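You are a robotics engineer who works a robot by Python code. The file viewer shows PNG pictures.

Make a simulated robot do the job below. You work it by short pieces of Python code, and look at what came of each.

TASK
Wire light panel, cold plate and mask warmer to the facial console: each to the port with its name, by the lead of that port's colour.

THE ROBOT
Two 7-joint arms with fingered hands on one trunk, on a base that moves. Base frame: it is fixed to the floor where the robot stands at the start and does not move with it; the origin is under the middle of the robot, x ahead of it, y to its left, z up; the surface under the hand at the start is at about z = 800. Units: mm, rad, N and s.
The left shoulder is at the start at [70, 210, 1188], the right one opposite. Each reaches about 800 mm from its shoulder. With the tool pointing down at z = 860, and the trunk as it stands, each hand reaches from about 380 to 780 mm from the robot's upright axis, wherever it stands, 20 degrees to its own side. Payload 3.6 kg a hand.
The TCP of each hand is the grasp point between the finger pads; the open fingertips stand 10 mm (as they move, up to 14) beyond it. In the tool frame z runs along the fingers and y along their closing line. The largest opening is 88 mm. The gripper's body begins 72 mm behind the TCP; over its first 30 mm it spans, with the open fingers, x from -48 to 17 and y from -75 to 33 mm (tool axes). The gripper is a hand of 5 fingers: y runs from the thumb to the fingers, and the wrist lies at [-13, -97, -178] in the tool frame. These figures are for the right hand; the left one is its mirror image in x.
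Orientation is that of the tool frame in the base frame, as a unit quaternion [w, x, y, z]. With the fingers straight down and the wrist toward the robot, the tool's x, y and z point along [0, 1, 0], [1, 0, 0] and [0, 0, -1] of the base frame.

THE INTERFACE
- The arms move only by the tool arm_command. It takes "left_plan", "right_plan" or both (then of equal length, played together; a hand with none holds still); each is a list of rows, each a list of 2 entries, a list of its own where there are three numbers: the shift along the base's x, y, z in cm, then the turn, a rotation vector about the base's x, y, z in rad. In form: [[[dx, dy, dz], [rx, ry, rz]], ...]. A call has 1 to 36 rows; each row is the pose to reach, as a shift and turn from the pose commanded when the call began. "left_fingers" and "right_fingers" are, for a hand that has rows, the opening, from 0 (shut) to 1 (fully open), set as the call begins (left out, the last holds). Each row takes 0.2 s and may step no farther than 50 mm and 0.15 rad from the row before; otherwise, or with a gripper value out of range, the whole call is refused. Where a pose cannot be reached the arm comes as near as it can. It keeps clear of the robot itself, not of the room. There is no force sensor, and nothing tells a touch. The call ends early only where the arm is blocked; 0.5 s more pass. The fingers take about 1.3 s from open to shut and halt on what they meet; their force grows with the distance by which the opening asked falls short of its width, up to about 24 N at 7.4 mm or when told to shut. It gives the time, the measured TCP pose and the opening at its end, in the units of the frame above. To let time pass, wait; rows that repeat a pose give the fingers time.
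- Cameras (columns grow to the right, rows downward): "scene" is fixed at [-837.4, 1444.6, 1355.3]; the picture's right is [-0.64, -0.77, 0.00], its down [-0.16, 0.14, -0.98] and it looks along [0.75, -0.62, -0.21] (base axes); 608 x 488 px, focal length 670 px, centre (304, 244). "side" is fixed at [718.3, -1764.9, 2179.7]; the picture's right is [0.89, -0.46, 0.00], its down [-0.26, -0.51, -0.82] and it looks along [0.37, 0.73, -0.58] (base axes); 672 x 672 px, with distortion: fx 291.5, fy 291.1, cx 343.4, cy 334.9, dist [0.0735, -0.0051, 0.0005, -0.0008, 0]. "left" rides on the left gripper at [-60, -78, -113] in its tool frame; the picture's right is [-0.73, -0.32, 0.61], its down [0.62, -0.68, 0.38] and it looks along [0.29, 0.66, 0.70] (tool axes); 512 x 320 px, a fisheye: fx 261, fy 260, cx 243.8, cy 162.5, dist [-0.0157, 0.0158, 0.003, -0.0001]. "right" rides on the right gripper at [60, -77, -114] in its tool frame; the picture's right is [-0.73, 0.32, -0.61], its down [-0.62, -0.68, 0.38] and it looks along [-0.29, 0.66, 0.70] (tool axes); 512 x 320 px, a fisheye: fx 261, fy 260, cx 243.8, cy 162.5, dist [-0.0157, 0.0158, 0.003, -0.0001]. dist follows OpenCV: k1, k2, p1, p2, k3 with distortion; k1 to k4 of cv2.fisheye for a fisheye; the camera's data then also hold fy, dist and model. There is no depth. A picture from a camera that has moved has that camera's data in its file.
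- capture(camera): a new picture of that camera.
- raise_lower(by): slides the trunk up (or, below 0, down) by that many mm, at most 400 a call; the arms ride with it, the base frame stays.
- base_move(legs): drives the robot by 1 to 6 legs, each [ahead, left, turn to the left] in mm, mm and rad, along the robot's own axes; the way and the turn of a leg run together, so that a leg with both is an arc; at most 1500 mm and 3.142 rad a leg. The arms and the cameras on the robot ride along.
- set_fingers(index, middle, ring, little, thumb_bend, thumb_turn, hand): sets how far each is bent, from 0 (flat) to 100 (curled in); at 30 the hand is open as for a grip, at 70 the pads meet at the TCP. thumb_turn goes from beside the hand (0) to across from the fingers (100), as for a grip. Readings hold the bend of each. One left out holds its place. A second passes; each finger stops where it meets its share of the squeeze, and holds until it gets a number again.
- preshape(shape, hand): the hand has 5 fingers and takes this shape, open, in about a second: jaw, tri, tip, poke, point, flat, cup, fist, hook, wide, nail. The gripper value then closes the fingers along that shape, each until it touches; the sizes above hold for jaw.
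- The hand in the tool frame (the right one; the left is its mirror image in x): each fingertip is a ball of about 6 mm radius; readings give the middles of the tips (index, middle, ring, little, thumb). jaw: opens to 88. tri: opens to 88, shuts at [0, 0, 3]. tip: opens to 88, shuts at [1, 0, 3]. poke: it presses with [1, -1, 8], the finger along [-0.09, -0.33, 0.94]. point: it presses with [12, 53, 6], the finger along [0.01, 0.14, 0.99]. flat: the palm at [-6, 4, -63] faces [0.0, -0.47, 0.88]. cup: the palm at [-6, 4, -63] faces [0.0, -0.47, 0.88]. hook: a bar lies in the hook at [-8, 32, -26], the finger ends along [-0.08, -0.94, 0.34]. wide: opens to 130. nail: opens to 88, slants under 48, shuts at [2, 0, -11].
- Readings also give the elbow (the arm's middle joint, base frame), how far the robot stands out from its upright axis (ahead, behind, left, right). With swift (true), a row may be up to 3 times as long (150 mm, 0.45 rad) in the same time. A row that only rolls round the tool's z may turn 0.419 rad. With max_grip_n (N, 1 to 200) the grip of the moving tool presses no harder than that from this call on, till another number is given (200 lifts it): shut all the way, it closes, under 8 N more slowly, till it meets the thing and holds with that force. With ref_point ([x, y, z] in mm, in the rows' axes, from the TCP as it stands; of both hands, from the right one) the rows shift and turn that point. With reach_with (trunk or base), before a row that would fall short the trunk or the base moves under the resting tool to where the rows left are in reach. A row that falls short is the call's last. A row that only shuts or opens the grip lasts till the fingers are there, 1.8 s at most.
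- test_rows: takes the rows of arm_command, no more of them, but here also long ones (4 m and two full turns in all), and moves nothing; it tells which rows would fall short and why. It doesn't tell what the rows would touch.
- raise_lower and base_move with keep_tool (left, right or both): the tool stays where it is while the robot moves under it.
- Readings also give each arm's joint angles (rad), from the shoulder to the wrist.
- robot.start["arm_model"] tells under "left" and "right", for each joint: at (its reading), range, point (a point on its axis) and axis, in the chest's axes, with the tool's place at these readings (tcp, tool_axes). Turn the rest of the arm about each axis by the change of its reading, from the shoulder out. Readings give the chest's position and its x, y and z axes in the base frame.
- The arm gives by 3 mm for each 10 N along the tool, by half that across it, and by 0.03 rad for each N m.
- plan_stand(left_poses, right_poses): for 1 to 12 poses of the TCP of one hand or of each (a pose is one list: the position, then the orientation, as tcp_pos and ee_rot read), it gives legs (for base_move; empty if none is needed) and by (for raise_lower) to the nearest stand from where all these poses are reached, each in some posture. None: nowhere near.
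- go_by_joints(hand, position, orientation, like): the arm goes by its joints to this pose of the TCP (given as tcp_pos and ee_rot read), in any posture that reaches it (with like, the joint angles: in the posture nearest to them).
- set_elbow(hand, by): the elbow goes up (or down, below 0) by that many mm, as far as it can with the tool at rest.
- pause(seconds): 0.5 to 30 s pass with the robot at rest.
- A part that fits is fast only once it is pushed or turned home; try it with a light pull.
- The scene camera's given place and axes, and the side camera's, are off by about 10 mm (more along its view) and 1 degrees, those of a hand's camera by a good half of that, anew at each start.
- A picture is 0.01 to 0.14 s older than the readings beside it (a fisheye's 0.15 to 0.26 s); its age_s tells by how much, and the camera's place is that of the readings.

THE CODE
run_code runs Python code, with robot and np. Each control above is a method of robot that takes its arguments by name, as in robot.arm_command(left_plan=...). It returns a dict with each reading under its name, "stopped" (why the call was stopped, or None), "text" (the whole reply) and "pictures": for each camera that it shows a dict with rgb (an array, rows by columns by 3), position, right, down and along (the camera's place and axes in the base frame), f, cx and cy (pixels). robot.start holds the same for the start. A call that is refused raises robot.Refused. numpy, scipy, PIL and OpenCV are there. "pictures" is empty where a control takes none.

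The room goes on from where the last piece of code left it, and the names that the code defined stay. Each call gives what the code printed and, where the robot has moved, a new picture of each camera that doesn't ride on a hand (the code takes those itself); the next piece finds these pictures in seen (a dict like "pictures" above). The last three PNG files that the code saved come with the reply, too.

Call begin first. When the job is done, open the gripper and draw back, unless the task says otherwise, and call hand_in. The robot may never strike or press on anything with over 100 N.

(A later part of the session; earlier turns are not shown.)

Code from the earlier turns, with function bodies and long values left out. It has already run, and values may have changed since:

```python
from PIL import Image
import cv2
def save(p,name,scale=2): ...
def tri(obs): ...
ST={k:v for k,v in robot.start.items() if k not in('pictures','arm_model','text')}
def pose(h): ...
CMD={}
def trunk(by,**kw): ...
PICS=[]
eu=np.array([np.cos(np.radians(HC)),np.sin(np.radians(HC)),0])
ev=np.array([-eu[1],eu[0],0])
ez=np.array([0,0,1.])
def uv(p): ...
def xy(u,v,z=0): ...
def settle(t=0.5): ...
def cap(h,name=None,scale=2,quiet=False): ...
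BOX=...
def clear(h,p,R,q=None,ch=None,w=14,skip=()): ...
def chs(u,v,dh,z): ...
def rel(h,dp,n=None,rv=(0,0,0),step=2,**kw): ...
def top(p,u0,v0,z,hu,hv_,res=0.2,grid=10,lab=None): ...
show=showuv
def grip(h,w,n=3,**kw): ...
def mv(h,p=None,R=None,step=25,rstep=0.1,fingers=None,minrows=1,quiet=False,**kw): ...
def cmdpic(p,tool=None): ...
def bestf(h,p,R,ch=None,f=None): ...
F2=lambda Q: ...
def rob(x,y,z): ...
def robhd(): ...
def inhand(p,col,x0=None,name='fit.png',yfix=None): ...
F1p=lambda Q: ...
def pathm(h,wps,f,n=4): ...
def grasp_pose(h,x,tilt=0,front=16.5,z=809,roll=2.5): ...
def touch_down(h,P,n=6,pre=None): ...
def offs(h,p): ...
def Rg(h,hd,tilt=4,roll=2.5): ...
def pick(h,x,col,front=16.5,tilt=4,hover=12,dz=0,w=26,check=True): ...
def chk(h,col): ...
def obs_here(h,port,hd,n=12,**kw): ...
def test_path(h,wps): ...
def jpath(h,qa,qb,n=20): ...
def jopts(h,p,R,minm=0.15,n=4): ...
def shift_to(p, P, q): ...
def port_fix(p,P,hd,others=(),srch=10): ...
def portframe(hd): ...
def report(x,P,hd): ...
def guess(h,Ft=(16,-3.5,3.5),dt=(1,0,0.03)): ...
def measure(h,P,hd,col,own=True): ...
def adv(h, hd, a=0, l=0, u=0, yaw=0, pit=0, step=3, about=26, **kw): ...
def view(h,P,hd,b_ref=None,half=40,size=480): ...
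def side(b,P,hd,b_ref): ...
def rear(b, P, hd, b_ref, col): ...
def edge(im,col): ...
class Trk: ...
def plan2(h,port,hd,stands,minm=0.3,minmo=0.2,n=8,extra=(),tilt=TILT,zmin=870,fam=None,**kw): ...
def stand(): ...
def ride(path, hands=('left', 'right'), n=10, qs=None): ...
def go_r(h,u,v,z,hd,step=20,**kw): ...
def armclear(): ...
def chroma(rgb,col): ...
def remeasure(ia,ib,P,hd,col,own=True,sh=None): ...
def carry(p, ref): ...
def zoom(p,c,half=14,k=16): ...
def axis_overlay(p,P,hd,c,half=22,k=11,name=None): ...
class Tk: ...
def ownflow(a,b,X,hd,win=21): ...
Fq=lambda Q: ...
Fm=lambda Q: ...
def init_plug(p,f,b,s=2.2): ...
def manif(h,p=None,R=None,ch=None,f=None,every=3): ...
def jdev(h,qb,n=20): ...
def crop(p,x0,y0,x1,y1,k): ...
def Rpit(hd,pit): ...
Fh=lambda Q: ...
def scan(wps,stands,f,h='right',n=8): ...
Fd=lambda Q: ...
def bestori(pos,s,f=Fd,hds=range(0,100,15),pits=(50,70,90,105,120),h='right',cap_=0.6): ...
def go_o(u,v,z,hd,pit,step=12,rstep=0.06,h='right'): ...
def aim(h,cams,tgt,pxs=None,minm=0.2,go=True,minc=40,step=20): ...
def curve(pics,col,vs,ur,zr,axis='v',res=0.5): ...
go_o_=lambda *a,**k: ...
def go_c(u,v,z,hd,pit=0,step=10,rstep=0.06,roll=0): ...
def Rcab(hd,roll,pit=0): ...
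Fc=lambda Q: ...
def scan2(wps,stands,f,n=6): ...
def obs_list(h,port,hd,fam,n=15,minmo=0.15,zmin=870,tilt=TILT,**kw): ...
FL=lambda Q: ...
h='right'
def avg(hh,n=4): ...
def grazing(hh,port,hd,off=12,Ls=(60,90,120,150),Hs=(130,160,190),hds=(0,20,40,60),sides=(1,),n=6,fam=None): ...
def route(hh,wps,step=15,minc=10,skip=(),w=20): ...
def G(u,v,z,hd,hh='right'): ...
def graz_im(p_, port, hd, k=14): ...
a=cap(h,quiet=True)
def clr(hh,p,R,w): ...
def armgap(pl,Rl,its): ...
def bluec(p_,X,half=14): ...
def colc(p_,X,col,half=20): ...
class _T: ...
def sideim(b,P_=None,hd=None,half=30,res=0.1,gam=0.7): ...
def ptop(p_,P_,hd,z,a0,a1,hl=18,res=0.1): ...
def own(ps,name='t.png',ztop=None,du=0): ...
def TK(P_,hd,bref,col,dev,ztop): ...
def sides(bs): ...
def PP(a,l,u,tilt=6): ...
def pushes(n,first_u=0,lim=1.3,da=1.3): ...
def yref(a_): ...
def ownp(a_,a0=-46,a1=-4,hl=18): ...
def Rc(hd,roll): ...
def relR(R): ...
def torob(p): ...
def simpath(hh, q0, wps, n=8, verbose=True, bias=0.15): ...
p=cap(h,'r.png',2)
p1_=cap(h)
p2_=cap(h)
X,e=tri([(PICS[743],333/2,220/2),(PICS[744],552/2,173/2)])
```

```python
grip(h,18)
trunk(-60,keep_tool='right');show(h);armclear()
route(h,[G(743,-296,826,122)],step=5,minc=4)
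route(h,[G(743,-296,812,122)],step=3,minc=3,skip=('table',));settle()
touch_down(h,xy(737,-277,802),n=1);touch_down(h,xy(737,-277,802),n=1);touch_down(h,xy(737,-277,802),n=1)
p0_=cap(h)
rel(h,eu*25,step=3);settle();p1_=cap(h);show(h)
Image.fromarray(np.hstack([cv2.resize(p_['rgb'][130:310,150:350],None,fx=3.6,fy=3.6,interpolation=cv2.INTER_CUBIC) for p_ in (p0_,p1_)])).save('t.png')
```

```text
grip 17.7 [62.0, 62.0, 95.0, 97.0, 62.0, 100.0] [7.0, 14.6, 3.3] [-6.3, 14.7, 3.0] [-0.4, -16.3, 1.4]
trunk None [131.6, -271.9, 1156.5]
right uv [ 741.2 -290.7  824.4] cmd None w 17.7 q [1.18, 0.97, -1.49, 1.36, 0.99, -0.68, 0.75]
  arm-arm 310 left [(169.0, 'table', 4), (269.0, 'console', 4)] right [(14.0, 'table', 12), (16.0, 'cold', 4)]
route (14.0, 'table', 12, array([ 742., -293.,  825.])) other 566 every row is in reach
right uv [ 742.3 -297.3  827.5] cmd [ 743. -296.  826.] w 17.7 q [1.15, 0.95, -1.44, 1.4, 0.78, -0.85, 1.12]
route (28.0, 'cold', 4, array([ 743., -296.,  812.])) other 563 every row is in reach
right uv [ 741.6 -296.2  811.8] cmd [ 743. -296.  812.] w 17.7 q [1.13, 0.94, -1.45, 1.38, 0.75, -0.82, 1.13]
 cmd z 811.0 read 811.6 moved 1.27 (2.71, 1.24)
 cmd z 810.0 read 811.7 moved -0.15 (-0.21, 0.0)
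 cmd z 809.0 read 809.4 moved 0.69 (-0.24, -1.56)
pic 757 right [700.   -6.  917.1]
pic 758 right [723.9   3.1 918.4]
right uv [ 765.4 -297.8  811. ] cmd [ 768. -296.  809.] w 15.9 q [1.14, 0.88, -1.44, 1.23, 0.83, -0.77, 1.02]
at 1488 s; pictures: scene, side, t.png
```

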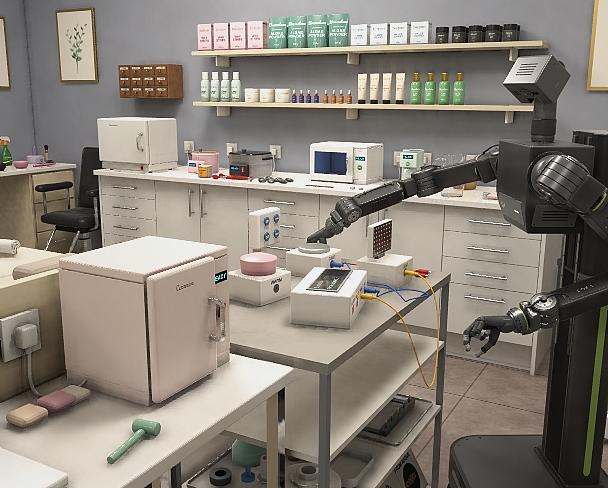

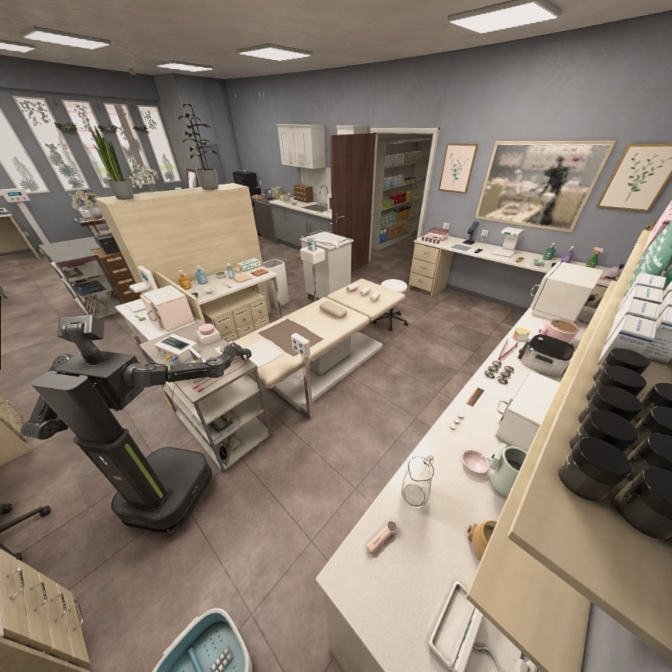

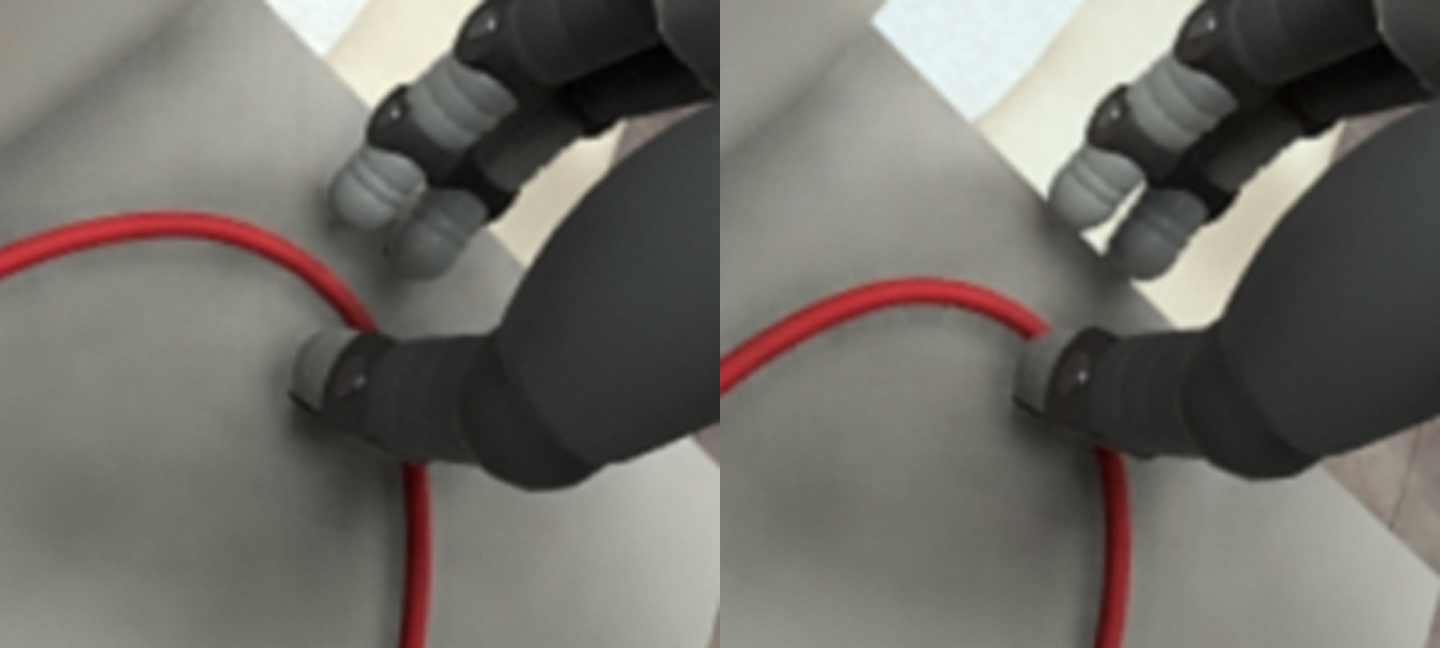

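```python
rel(h,eu*25,step=3);settle();p0_=cap(h)
rel(h,eu*25,step=3);settle();p1_=cap(h);show(h)
Image.fromarray(np.hstack([cv2.resize(p_['rgb'][130:310,150:350],None,fx=3.6,fy=3.6,interpolation=cv2.INTER_CUBIC) for p_ in (p0_,p1_)])).save('t.png')
Image.fromarray(top(p1_,785,-295,801,50,60,res=0.15,grid=5,lab=10)).save('v.png')
```

```text
pic 759 right [746.4  12.6 917.3]
pic 760 right [770.8  23.7 914.8]
right uv [ 818.9 -297.4  809.3] cmd [ 818. -296.  809.] w 18.0 q [1.18, 0.71, -1.4, 0.84, 1.03, -0.68, 0.71]
at 1494 s; pictures: scene, side, t.png, v.png
```

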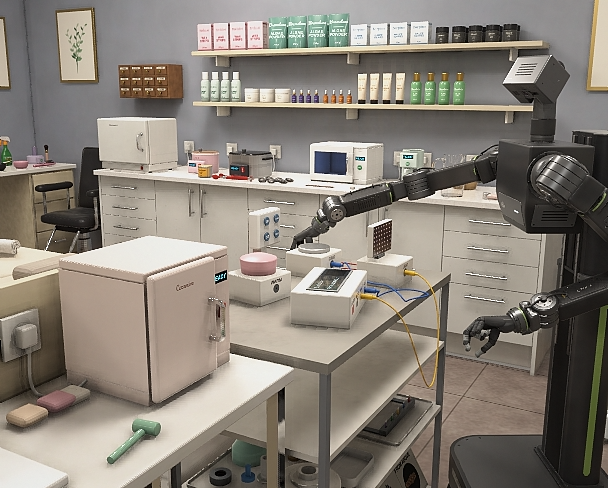

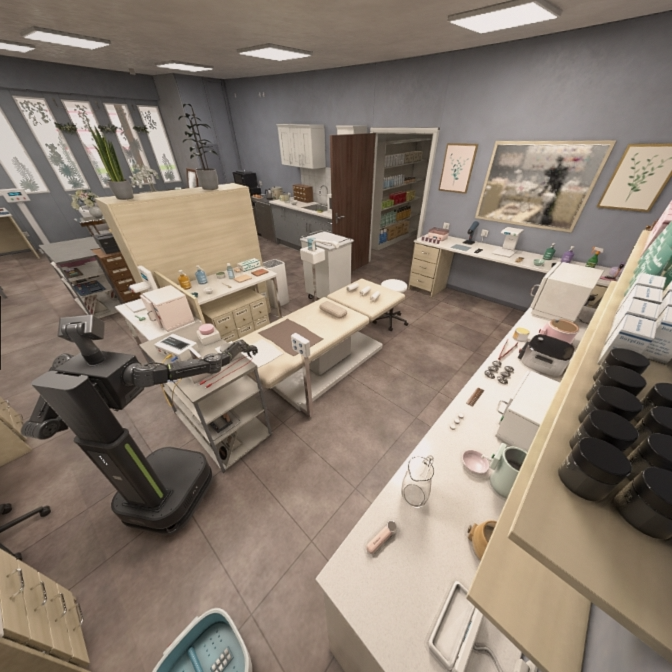

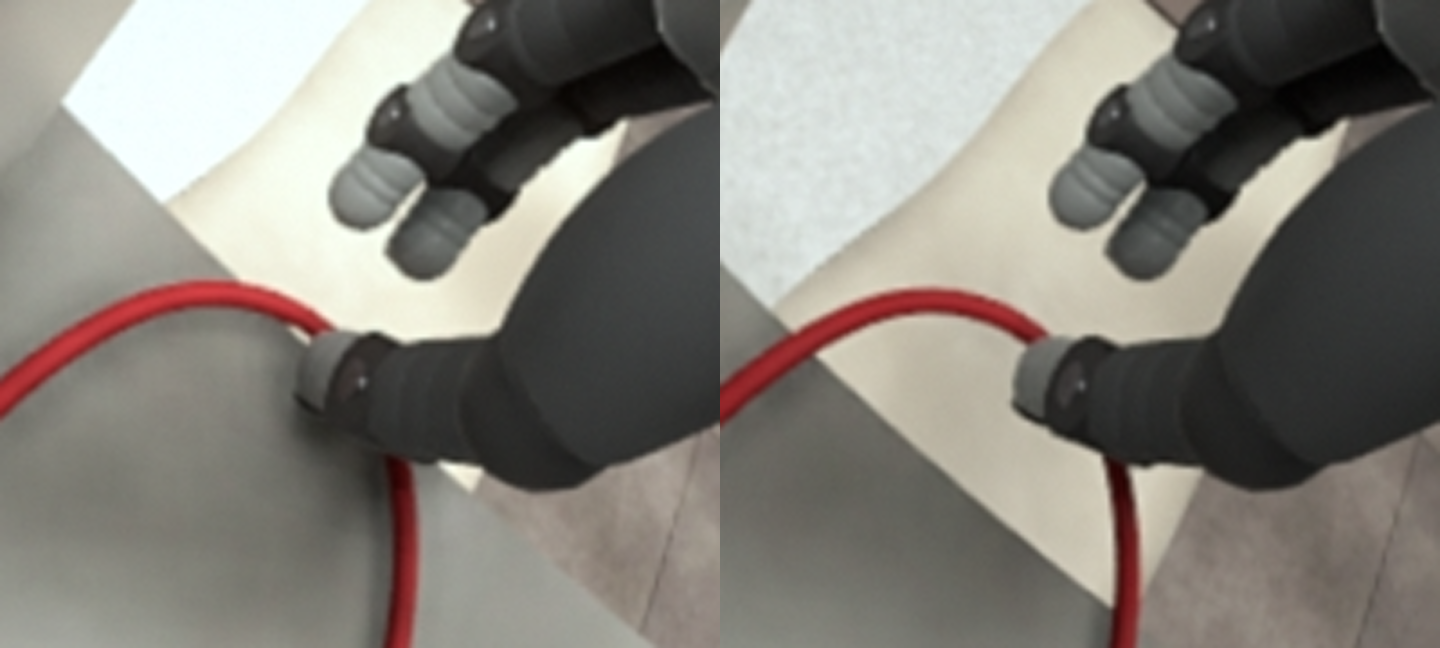

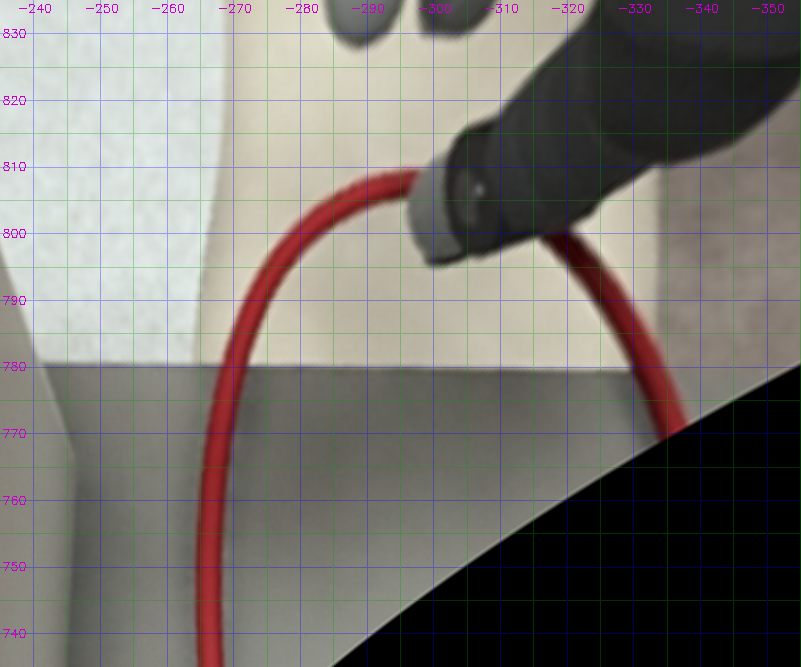

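```python
import inspect
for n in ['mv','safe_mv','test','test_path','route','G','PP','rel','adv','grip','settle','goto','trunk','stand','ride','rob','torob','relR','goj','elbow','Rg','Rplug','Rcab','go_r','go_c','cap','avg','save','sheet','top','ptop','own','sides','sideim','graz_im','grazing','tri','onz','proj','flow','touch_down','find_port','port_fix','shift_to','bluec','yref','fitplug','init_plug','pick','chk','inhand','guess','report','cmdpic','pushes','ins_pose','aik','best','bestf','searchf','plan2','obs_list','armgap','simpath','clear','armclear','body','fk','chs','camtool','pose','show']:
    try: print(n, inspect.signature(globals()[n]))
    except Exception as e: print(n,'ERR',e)
print(BOX)
show()
a=cap('right')
save(a['rgb'],'r.png') if False else None
from PIL import Image
Image.fromarray(a['rgb']).resize((1024,640),Image.LANCZOS).save('r.png')
```

```text
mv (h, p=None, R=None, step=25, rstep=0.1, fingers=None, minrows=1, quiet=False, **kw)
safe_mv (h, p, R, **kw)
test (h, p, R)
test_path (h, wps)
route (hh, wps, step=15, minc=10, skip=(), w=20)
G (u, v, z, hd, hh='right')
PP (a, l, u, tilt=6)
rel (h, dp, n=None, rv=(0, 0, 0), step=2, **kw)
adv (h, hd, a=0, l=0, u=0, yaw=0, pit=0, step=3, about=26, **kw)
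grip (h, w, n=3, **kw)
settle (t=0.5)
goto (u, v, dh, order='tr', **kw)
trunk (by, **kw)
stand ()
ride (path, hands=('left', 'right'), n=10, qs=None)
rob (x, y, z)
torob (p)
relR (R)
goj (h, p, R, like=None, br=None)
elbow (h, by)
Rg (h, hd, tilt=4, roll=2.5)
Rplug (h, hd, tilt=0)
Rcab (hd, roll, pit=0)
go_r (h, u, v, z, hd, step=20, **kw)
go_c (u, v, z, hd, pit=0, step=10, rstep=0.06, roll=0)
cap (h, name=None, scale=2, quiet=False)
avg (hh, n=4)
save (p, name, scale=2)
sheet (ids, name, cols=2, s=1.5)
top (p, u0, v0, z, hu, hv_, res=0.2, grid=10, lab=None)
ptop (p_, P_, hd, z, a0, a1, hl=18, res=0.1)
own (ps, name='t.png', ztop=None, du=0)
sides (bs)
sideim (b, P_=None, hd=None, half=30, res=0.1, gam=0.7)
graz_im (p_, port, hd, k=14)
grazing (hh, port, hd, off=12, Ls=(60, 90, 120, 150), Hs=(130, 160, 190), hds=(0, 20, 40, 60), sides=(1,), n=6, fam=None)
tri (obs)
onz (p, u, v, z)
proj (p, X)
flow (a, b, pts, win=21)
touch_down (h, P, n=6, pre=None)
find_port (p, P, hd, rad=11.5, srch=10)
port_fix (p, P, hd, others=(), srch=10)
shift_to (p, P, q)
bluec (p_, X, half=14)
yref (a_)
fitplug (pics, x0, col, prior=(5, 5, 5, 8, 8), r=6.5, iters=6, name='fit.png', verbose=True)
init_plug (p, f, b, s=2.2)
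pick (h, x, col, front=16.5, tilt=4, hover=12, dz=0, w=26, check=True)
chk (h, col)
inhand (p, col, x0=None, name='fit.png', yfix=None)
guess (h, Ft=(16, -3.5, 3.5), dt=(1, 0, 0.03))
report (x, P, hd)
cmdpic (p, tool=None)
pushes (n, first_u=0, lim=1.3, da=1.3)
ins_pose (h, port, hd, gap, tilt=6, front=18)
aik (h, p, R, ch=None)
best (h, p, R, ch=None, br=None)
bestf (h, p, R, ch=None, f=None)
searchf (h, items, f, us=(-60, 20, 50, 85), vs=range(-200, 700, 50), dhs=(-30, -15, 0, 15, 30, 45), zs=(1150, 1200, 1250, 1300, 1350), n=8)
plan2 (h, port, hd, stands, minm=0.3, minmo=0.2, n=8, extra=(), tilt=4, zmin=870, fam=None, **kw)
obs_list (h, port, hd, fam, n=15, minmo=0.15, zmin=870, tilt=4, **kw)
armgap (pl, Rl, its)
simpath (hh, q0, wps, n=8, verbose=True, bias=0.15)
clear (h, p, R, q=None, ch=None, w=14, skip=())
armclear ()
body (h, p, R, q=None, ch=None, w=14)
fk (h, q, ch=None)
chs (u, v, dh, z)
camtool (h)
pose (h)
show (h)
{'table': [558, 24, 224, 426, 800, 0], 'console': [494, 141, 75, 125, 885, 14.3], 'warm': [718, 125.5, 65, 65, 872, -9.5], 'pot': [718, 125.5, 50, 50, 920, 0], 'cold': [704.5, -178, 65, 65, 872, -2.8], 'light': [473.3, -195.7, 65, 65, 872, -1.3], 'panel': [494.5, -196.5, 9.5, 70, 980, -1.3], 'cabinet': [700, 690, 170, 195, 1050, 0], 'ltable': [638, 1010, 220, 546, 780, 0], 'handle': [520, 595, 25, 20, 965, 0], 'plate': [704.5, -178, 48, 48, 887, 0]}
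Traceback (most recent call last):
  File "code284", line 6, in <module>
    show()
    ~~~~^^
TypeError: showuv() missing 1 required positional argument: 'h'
at 1494 s; pictures: none, as the robot has not moved
```

```python
show('right')
a=cap('right','r.png')
print(CMD['right'][0], uv(CMD['right'][0]))
print(ST.keys())
for k in ST:
    if 'tip' in k or 'open' in k: print(k, ST[k])
```

```text
right uv [ 818.9 -297.4  809.3] cmd [ 818. -296.  809.] w 18.0 q [1.18, 0.71, -1.4, 0.84, 1.03, -0.68, 0.71]
pic 761 right [770.8  23.7 914.8]
[869.6  24.4 809. ] [ 818. -296.  809.]
dict_keys(['stopped', 'time_s', 'left_tcp_pos', 'left_ee_rot', 'left_width', 'left_shape', 'left_bend', 'left_fingertips', 'left_joint angles', 'left_elbow', 'right_tcp_pos', 'right_ee_rot', 'right_width', 'right_shape', 'right_bend', 'right_fingertips', 'right_joint angles', 'right_elbow', 'trunk travel left (down, up)', 'robot x, y, heading', 'stands out', 'chest position', 'chest axes', "right joints allow a turn about the tool's z of", "left joints allow a turn about the tool's z of", 'left hand out of reach, approached as far as the arm can', 'right hand out of reach, approached as far as the arm can'])
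left_fingertips [[-7.3, 12.2, 2.9], [6.3, 12.9, 2.7], [20.5, -5.4, -46.3], [30.8, -6.8, -51.1], [0.5, -13.1, 3.1]]
right_fingertips [[7.0, 14.6, 3.3], [-6.3, 14.7, 3.0], [-20.2, -5.8, -46.8], [-30.5, -6.9, -52.7], [0.1, -16.5, 2.8]]
at 1494 s; pictures: r.png
```

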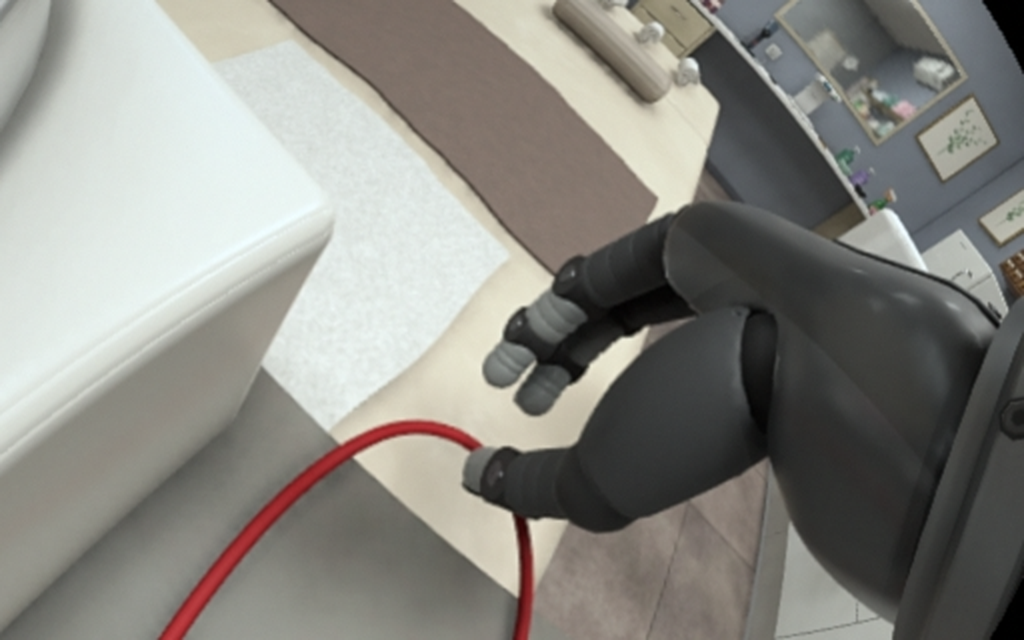

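```python
h='right'
rel(h,-4*eu,n=3)
a1=cap(h,quiet=True)
rel(h,-7*ez,n=4)
a2=cap(h,quiet=True)
rel(h,-6*ez,n=4)
a3=cap(h,quiet=True)
show(h)
ims=[Image.fromarray(x['rgb'][130:300,150:360]).resize((630,510),Image.LANCZOS) for x in (a,a1,a2,a3)]
S=Image.new('RGB',(1260,1020))
for i,im in enumerate(ims): S.paste(im,((i%2)*630,(i//2)*510))
S.save('s.png')
```

```text
right uv [ 811.8 -296.3  796.6] cmd [ 814. -296.  796.] w 18.0 q [1.15, 0.71, -1.4, 0.84, 1.0, -0.66, 0.74]
at 1497 s; pictures: scene, side, s.png
```

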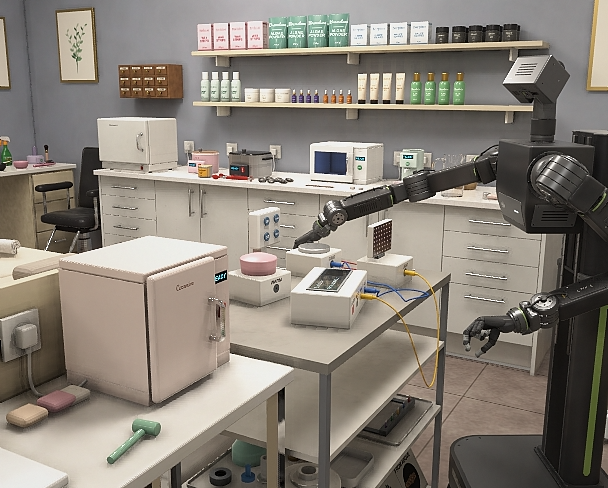

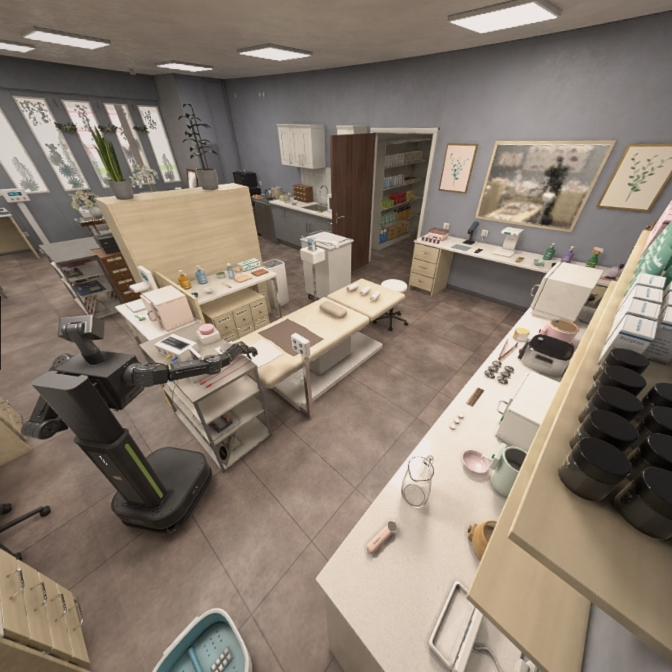

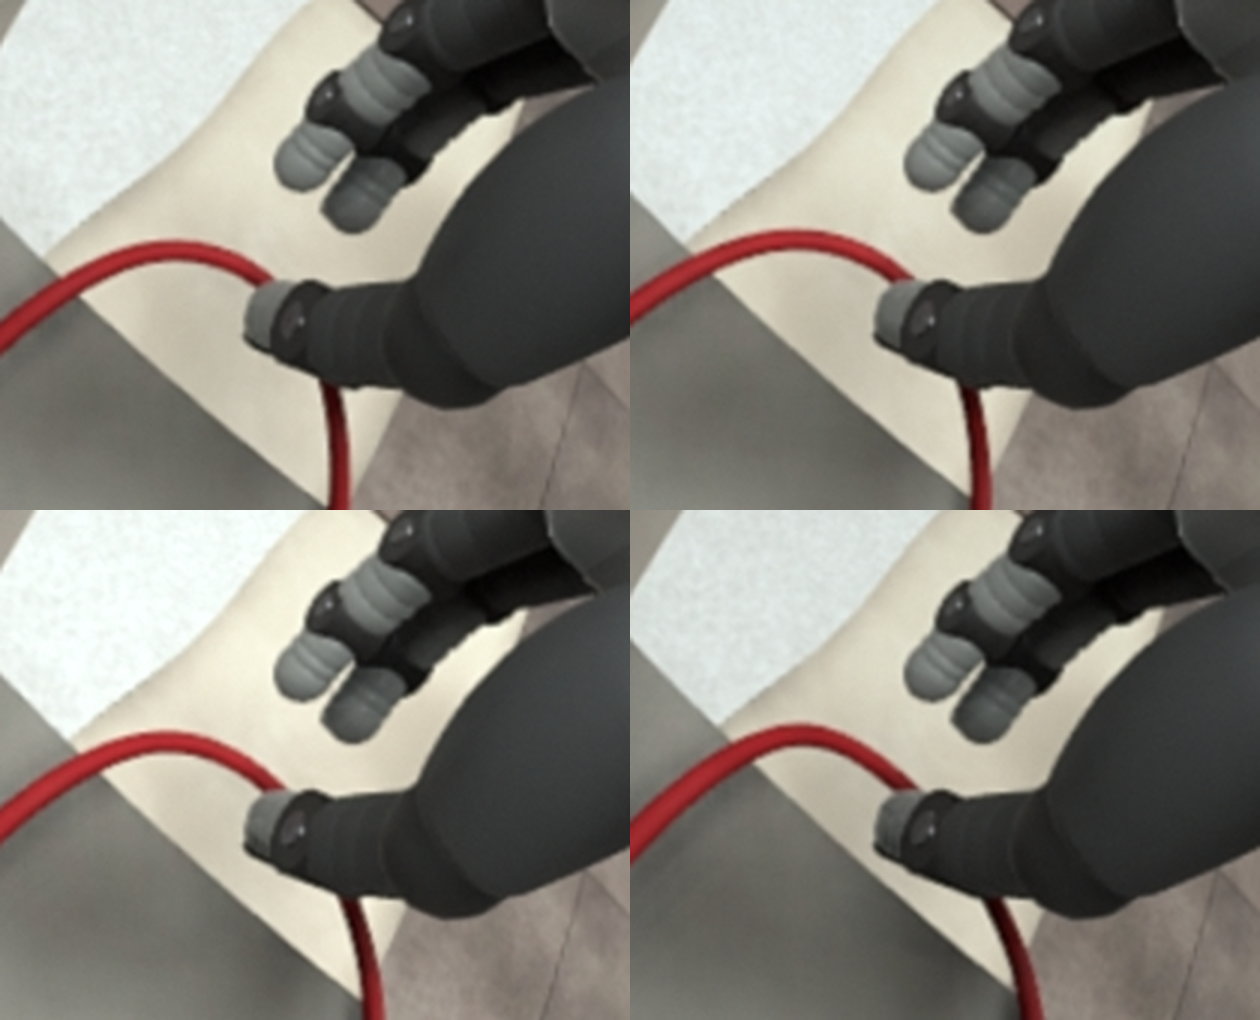

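```python
rel(h,7*ez,n=4); b1=cap(h,quiet=True)
rel(h,7*ez,n=4); b2=cap(h,quiet=True)
rel(h,10*ez,n=4); b3=cap(h,quiet=True)
show(h)
ims=[Image.fromarray(x['rgb'][130:320,130:340]).resize((630,570),Image.LANCZOS) for x in (a3,b1,b2,b3)]
S=Image.new('RGB',(1260,1140))
for i,im in enumerate(ims): S.paste(im,((i%2)*630,(i//2)*570))
S.save('s.png')
ts=[top(x,790,-300,801,60,80,res=0.25) for x in (a3,b1,b2,b3)]
print(type(ts[0]), getattr(ts[0],'size',None))
```

```text
right uv [ 812.7 -297.2  818.7] cmd [ 814. -296.  820.] w 18.0 q [1.18, 0.74, -1.39, 0.91, 1.0, -0.71, 0.74]
<class 'numpy.ndarray'> 924963
at 1500 s; pictures: scene, side, s.png
```

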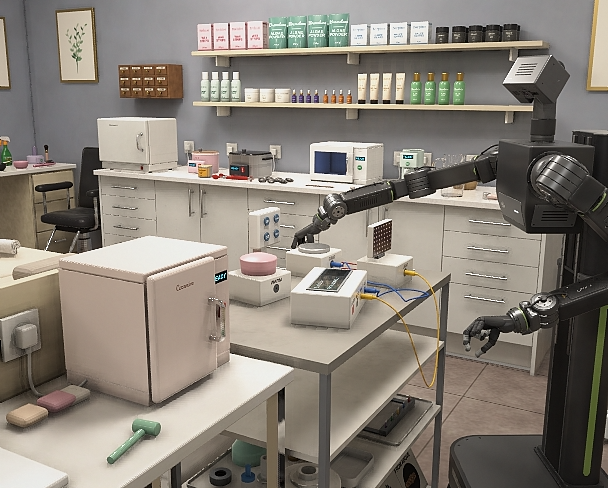

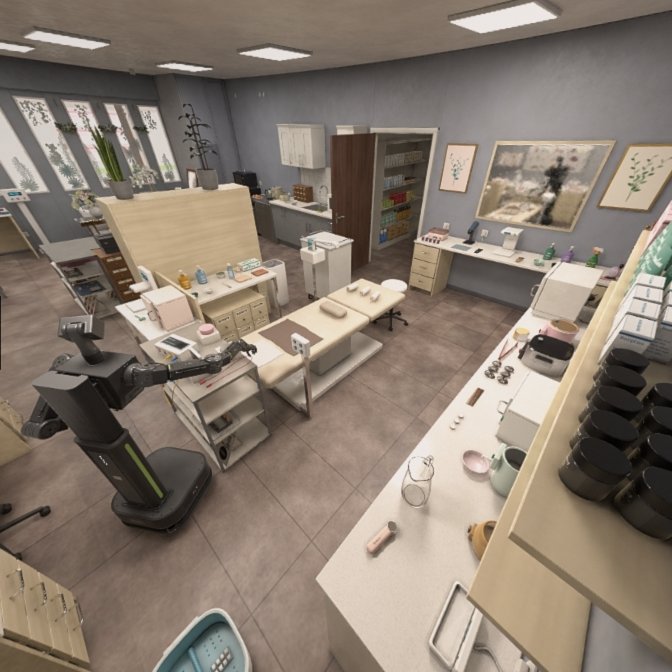

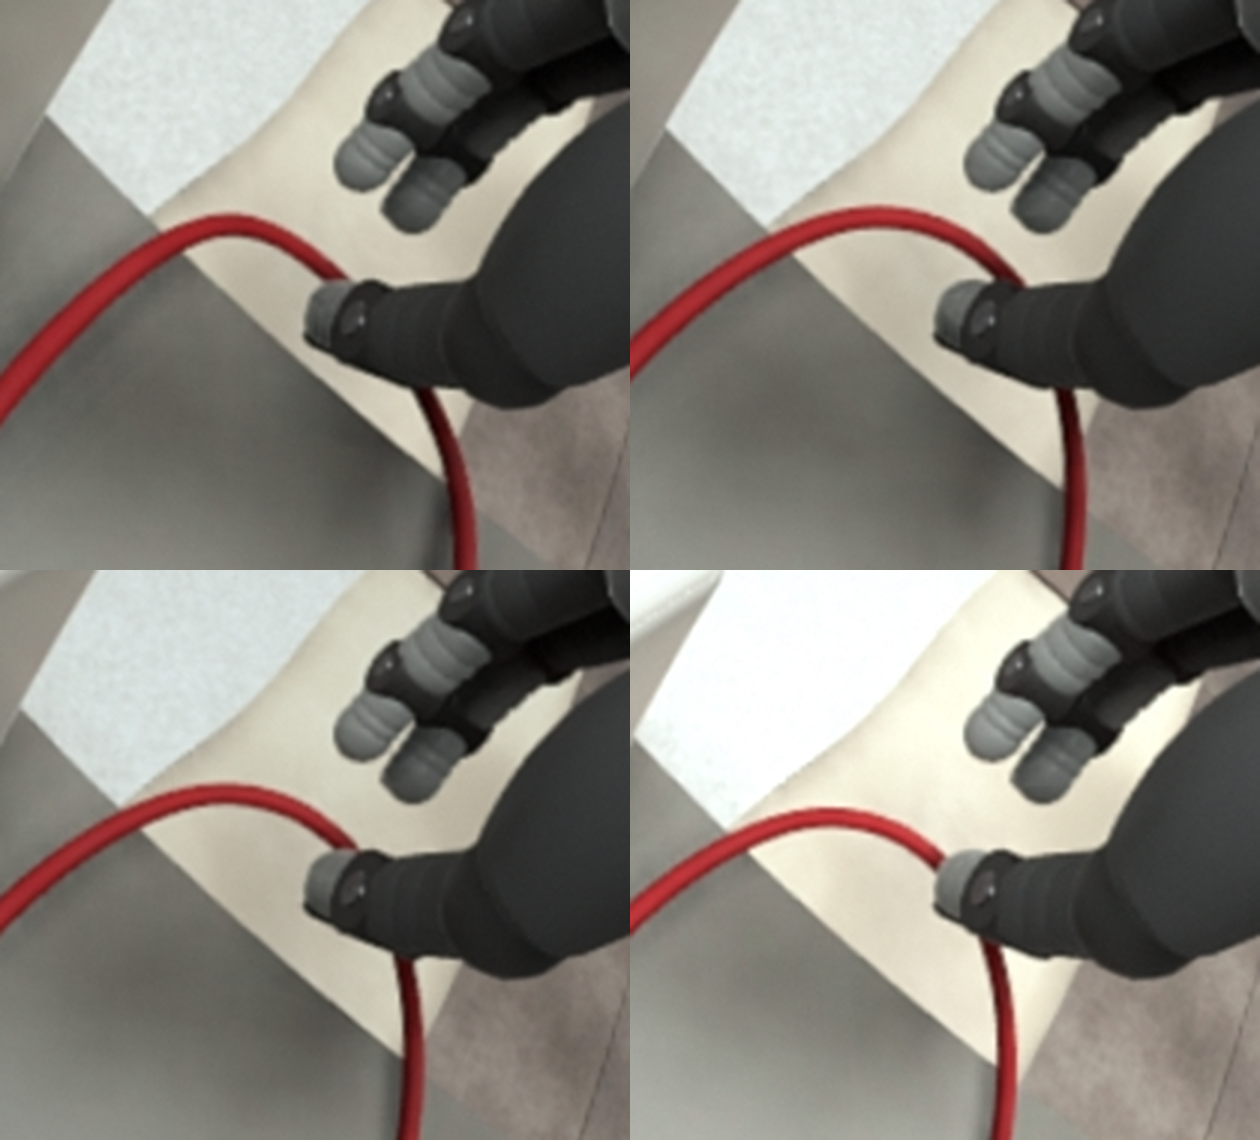

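```python
ts=[top(x,790,-300,801,50,70,res=0.25) for x in (a3,b1,b2,b3)]
print(ts[0].shape)
S=np.vstack([np.hstack(ts[:2]),np.hstack(ts[2:])])
Image.fromarray(S).save('s.png')
p,R=pose(h)
for t in ST['right_fingertips']: print(np.round(uv(p+R@np.array(t)),1))
```

```text
(401, 561, 3)
[ 825.9 -287.5  816.6]
[ 828.4 -300.5  815.9]
[ 809.3 -321.9  863.5]
[ 809.9 -332.7  868.6]
[ 796.6 -299.9  815.2]
at 1500 s; pictures: s.png
```

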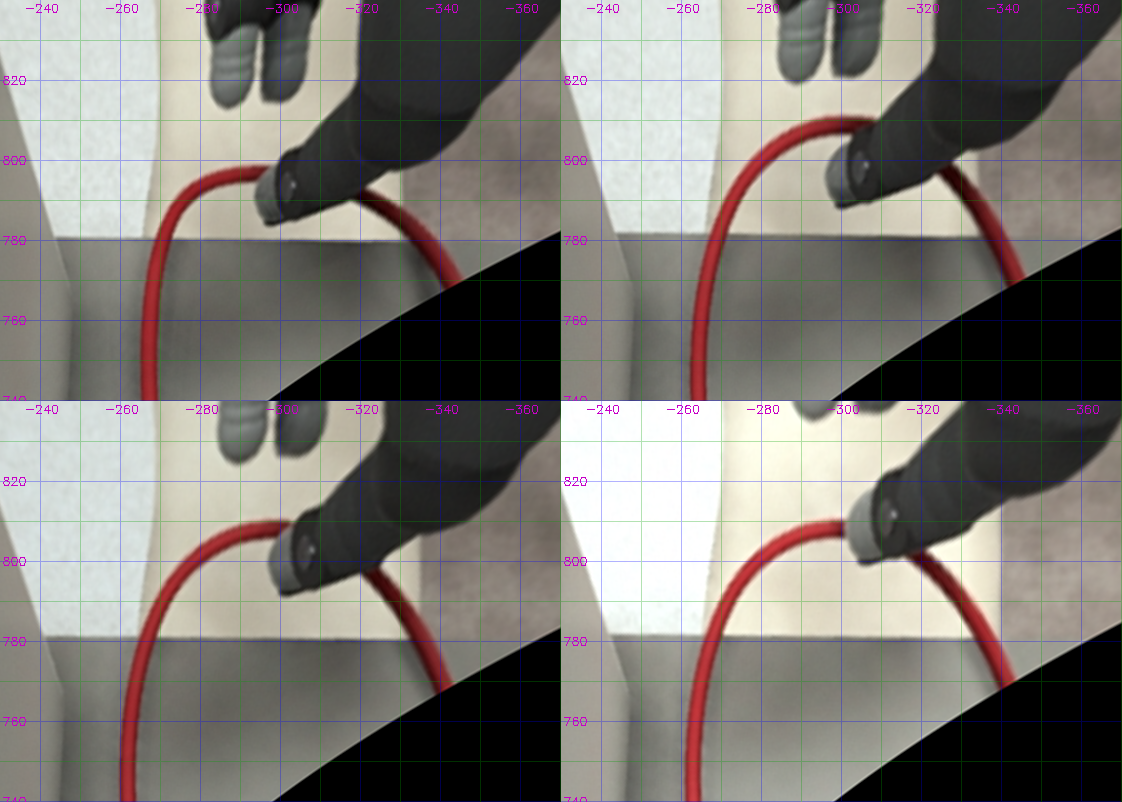

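```python
rel(h,15*ez,n=2)
rel(h,55*eu+10*ev,n=5); c1=cap(h,quiet=True)
rel(h,-75*eu,n=6); c2=cap(h,quiet=True)
show(h)
ts=[top(x,790,-300,801,50,70,res=0.25) for x in (c1,c2)]
Image.fromarray(np.hstack(ts)).save('s.png')
print([np.round(uv(x['position']),1) for x in (c1,c2)])
```

```text
right uv [ 781.5 -289.6  835.2] cmd [ 794. -286.  835.] w 18.0 q [1.24, 0.85, -1.51, 1.18, 0.91, -0.78, 0.98]
[array([ 765.5, -253.5,  940.1]), array([ 688.8, -253.1,  941.7])]
at 1505 s; pictures: scene, side, s.png
```

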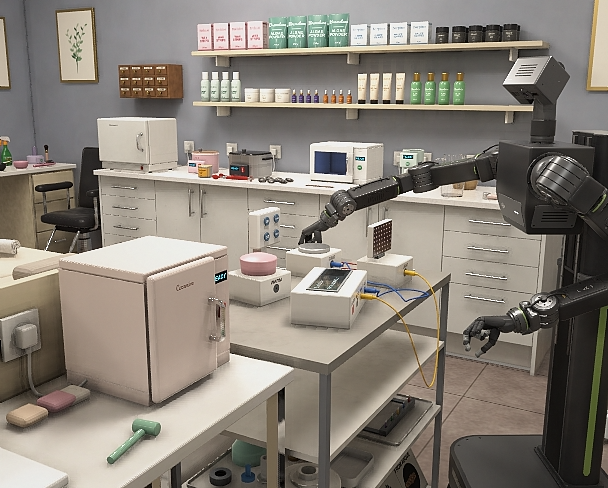

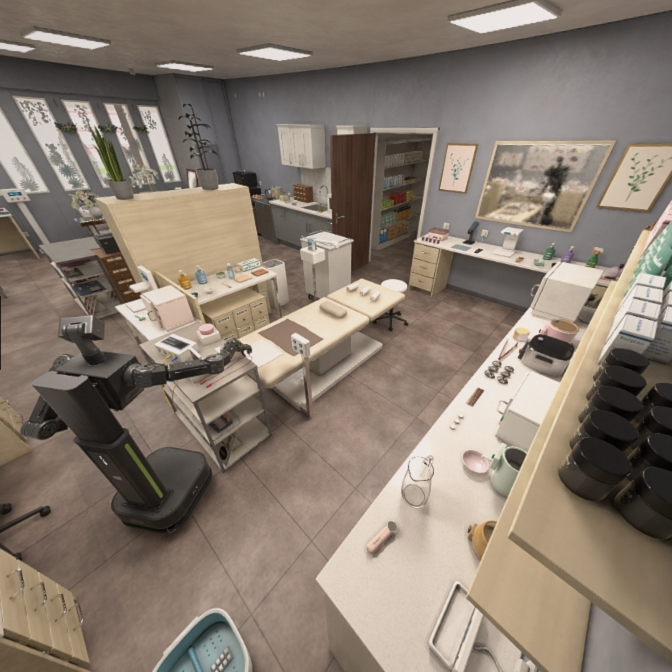

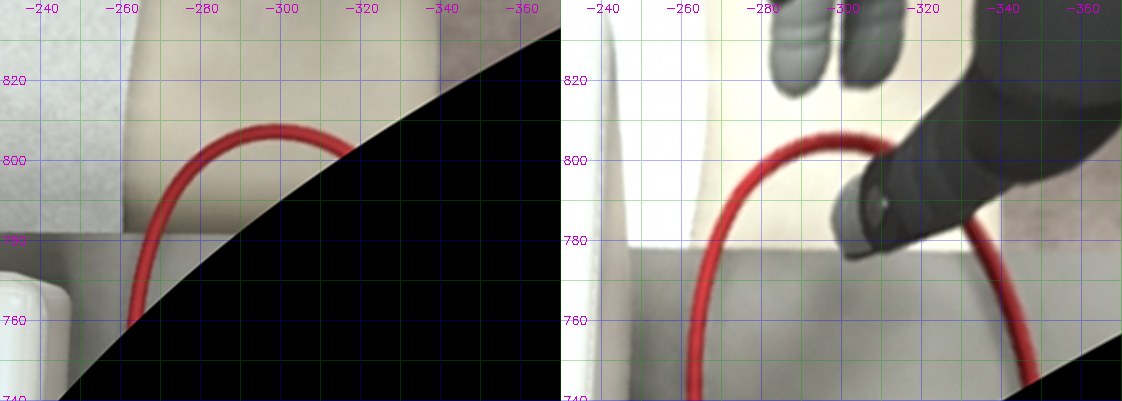

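```python
p,R=pose(h)
print(CMD[h][1].round(3), R.round(3), Rg(h,122).round(3))
CMD[h]=(p.copy(),R.copy()) if isinstance(CMD[h],tuple) else [p.copy(),R.copy()]
mv(h,xy(809,-295,822),Rg(h,122),step=10)
show(h)
p,R=pose(h); print(np.round(uv(p+R@np.array(ST['right_fingertips'][4])),1))
d0=cap(h,quiet=True)
rel(h,-12*ez,n=4); d1=cap(h,quiet=True)
rel(h,-6*ez,n=4); d2=cap(h,quiet=True)
rel(h,-4*ez,n=4); d3=cap(h,quiet=True)
show(h)
p,R=pose(h); print(np.round(uv(p+R@np.array(ST['right_fingertips'][4])),1))
ts=[top(x,790,-300,802,50,70,res=0.25) for x in (d0,d1,d2,d3)]
S=np.vstack([np.hstack(ts[:2]),np.hstack(ts[2:])])
Image.fromarray(S).save('s.png')
```

```text
[[-0.5  0.8 -0. ]
 [ 0.8  0.5  0.1]
 [ 0.1  0.  -1. ]] [[-0.5  0.8  0. ]
 [ 0.8  0.5  0.1]
 [ 0.1  0.  -1. ]] [[-0.5  0.8 -0. ]
 [ 0.8  0.5  0.1]
 [ 0.1  0.  -1. ]]
right uv [ 807.5 -294.   822.5] cmd [ 809. -295.  822.] w 18.0 q [1.23, 0.76, -1.49, 0.96, 1.02, -0.71, 0.81]
right uv [ 807.5 -294.   822.5] cmd [ 809. -295.  822.] w 18.0 q [1.23, 0.76, -1.49, 0.96, 1.02, -0.71, 0.81]
[ 791.4 -296.7  819. ]
right uv [ 809.7 -295.3  799. ] cmd [ 809. -295.  800.] w 18.0 q [1.19, 0.72, -1.48, 0.88, 1.02, -0.66, 0.78]
[ 793.6 -298.   795.5]
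at 1510 s; pictures: scene, side, s.png
```

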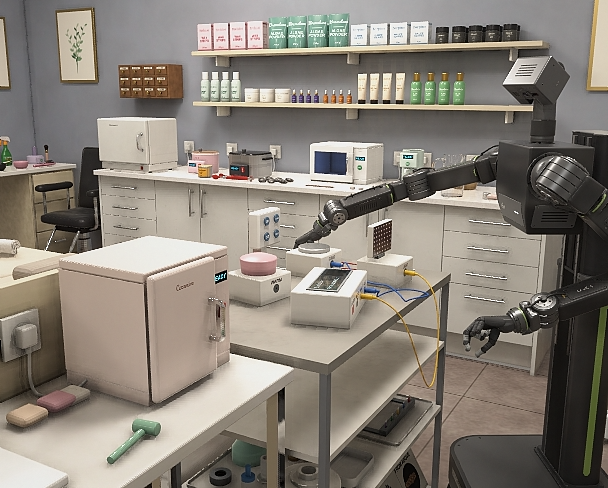

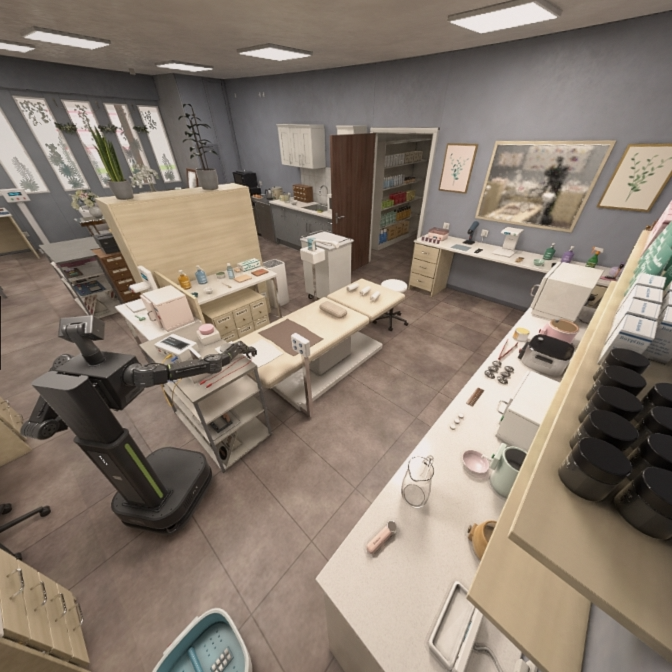

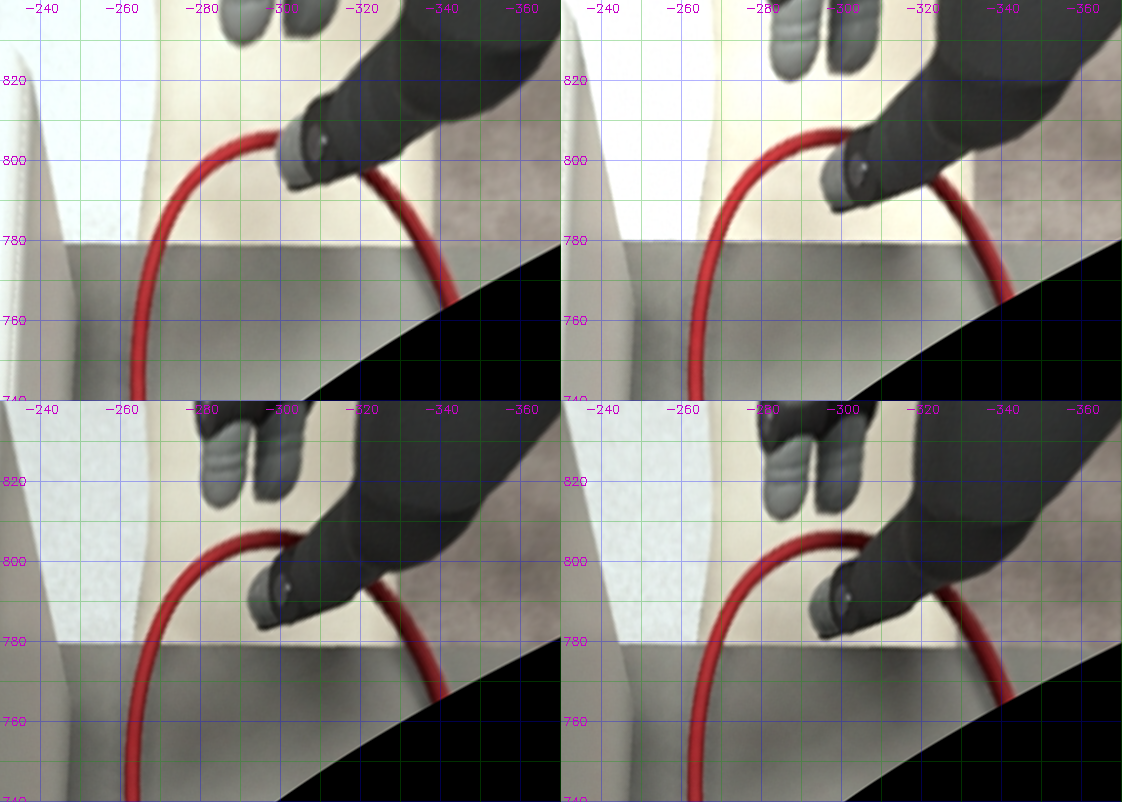

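```python
rel(h,1.5*eu-4*ez,n=4); e0=cap(h,quiet=True)
grip(h,0,n=8,max_grip_n=14)
e1=cap(h,quiet=True)
show(h); print(ST['right_fingertips'])
rel(h,15*ez,n=5); e2=cap(h,quiet=True)
rel(h,20*ez,n=5); e3=cap(h,quiet=True)
show(h)
ims=[Image.fromarray(x['rgb'][130:320,130:340]).resize((630,570),Image.LANCZOS) for x in (e0,e1,e2,e3)]
S=Image.new('RGB',(1260,1140))
for i,im in enumerate(ims): S.paste(im,((i%2)*630,(i//2)*570))
S.save('s.png')
```

```text
grip 0.0 [71.0, 73.0, 100.0, 100.0, 70.0, 100.0] [1.7, 1.2, 2.1] [-8.5, -2.2, 2.2] [-1.9, -0.6, 2.2]
right uv [ 809.9 -293.9  795.7] cmd [ 810.5 -295.   796. ] w 0.0 q [1.19, 0.71, -1.48, 0.86, 1.03, -0.65, 0.78]
[[1.7, 1.2, 2.1], [-8.5, -2.2, 2.2], [-21.3, -4.8, -54.5], [-30.3, -5.1, -58.9], [-1.9, -0.6, 2.2]]
right uv [ 810.4 -294.5  829.6] cmd [ 810.5 -295.   831. ] w 0.0 q [1.23, 0.76, -1.46, 0.96, 1.02, -0.73, 0.78]
at 1516 s; pictures: scene, side, s.png
```

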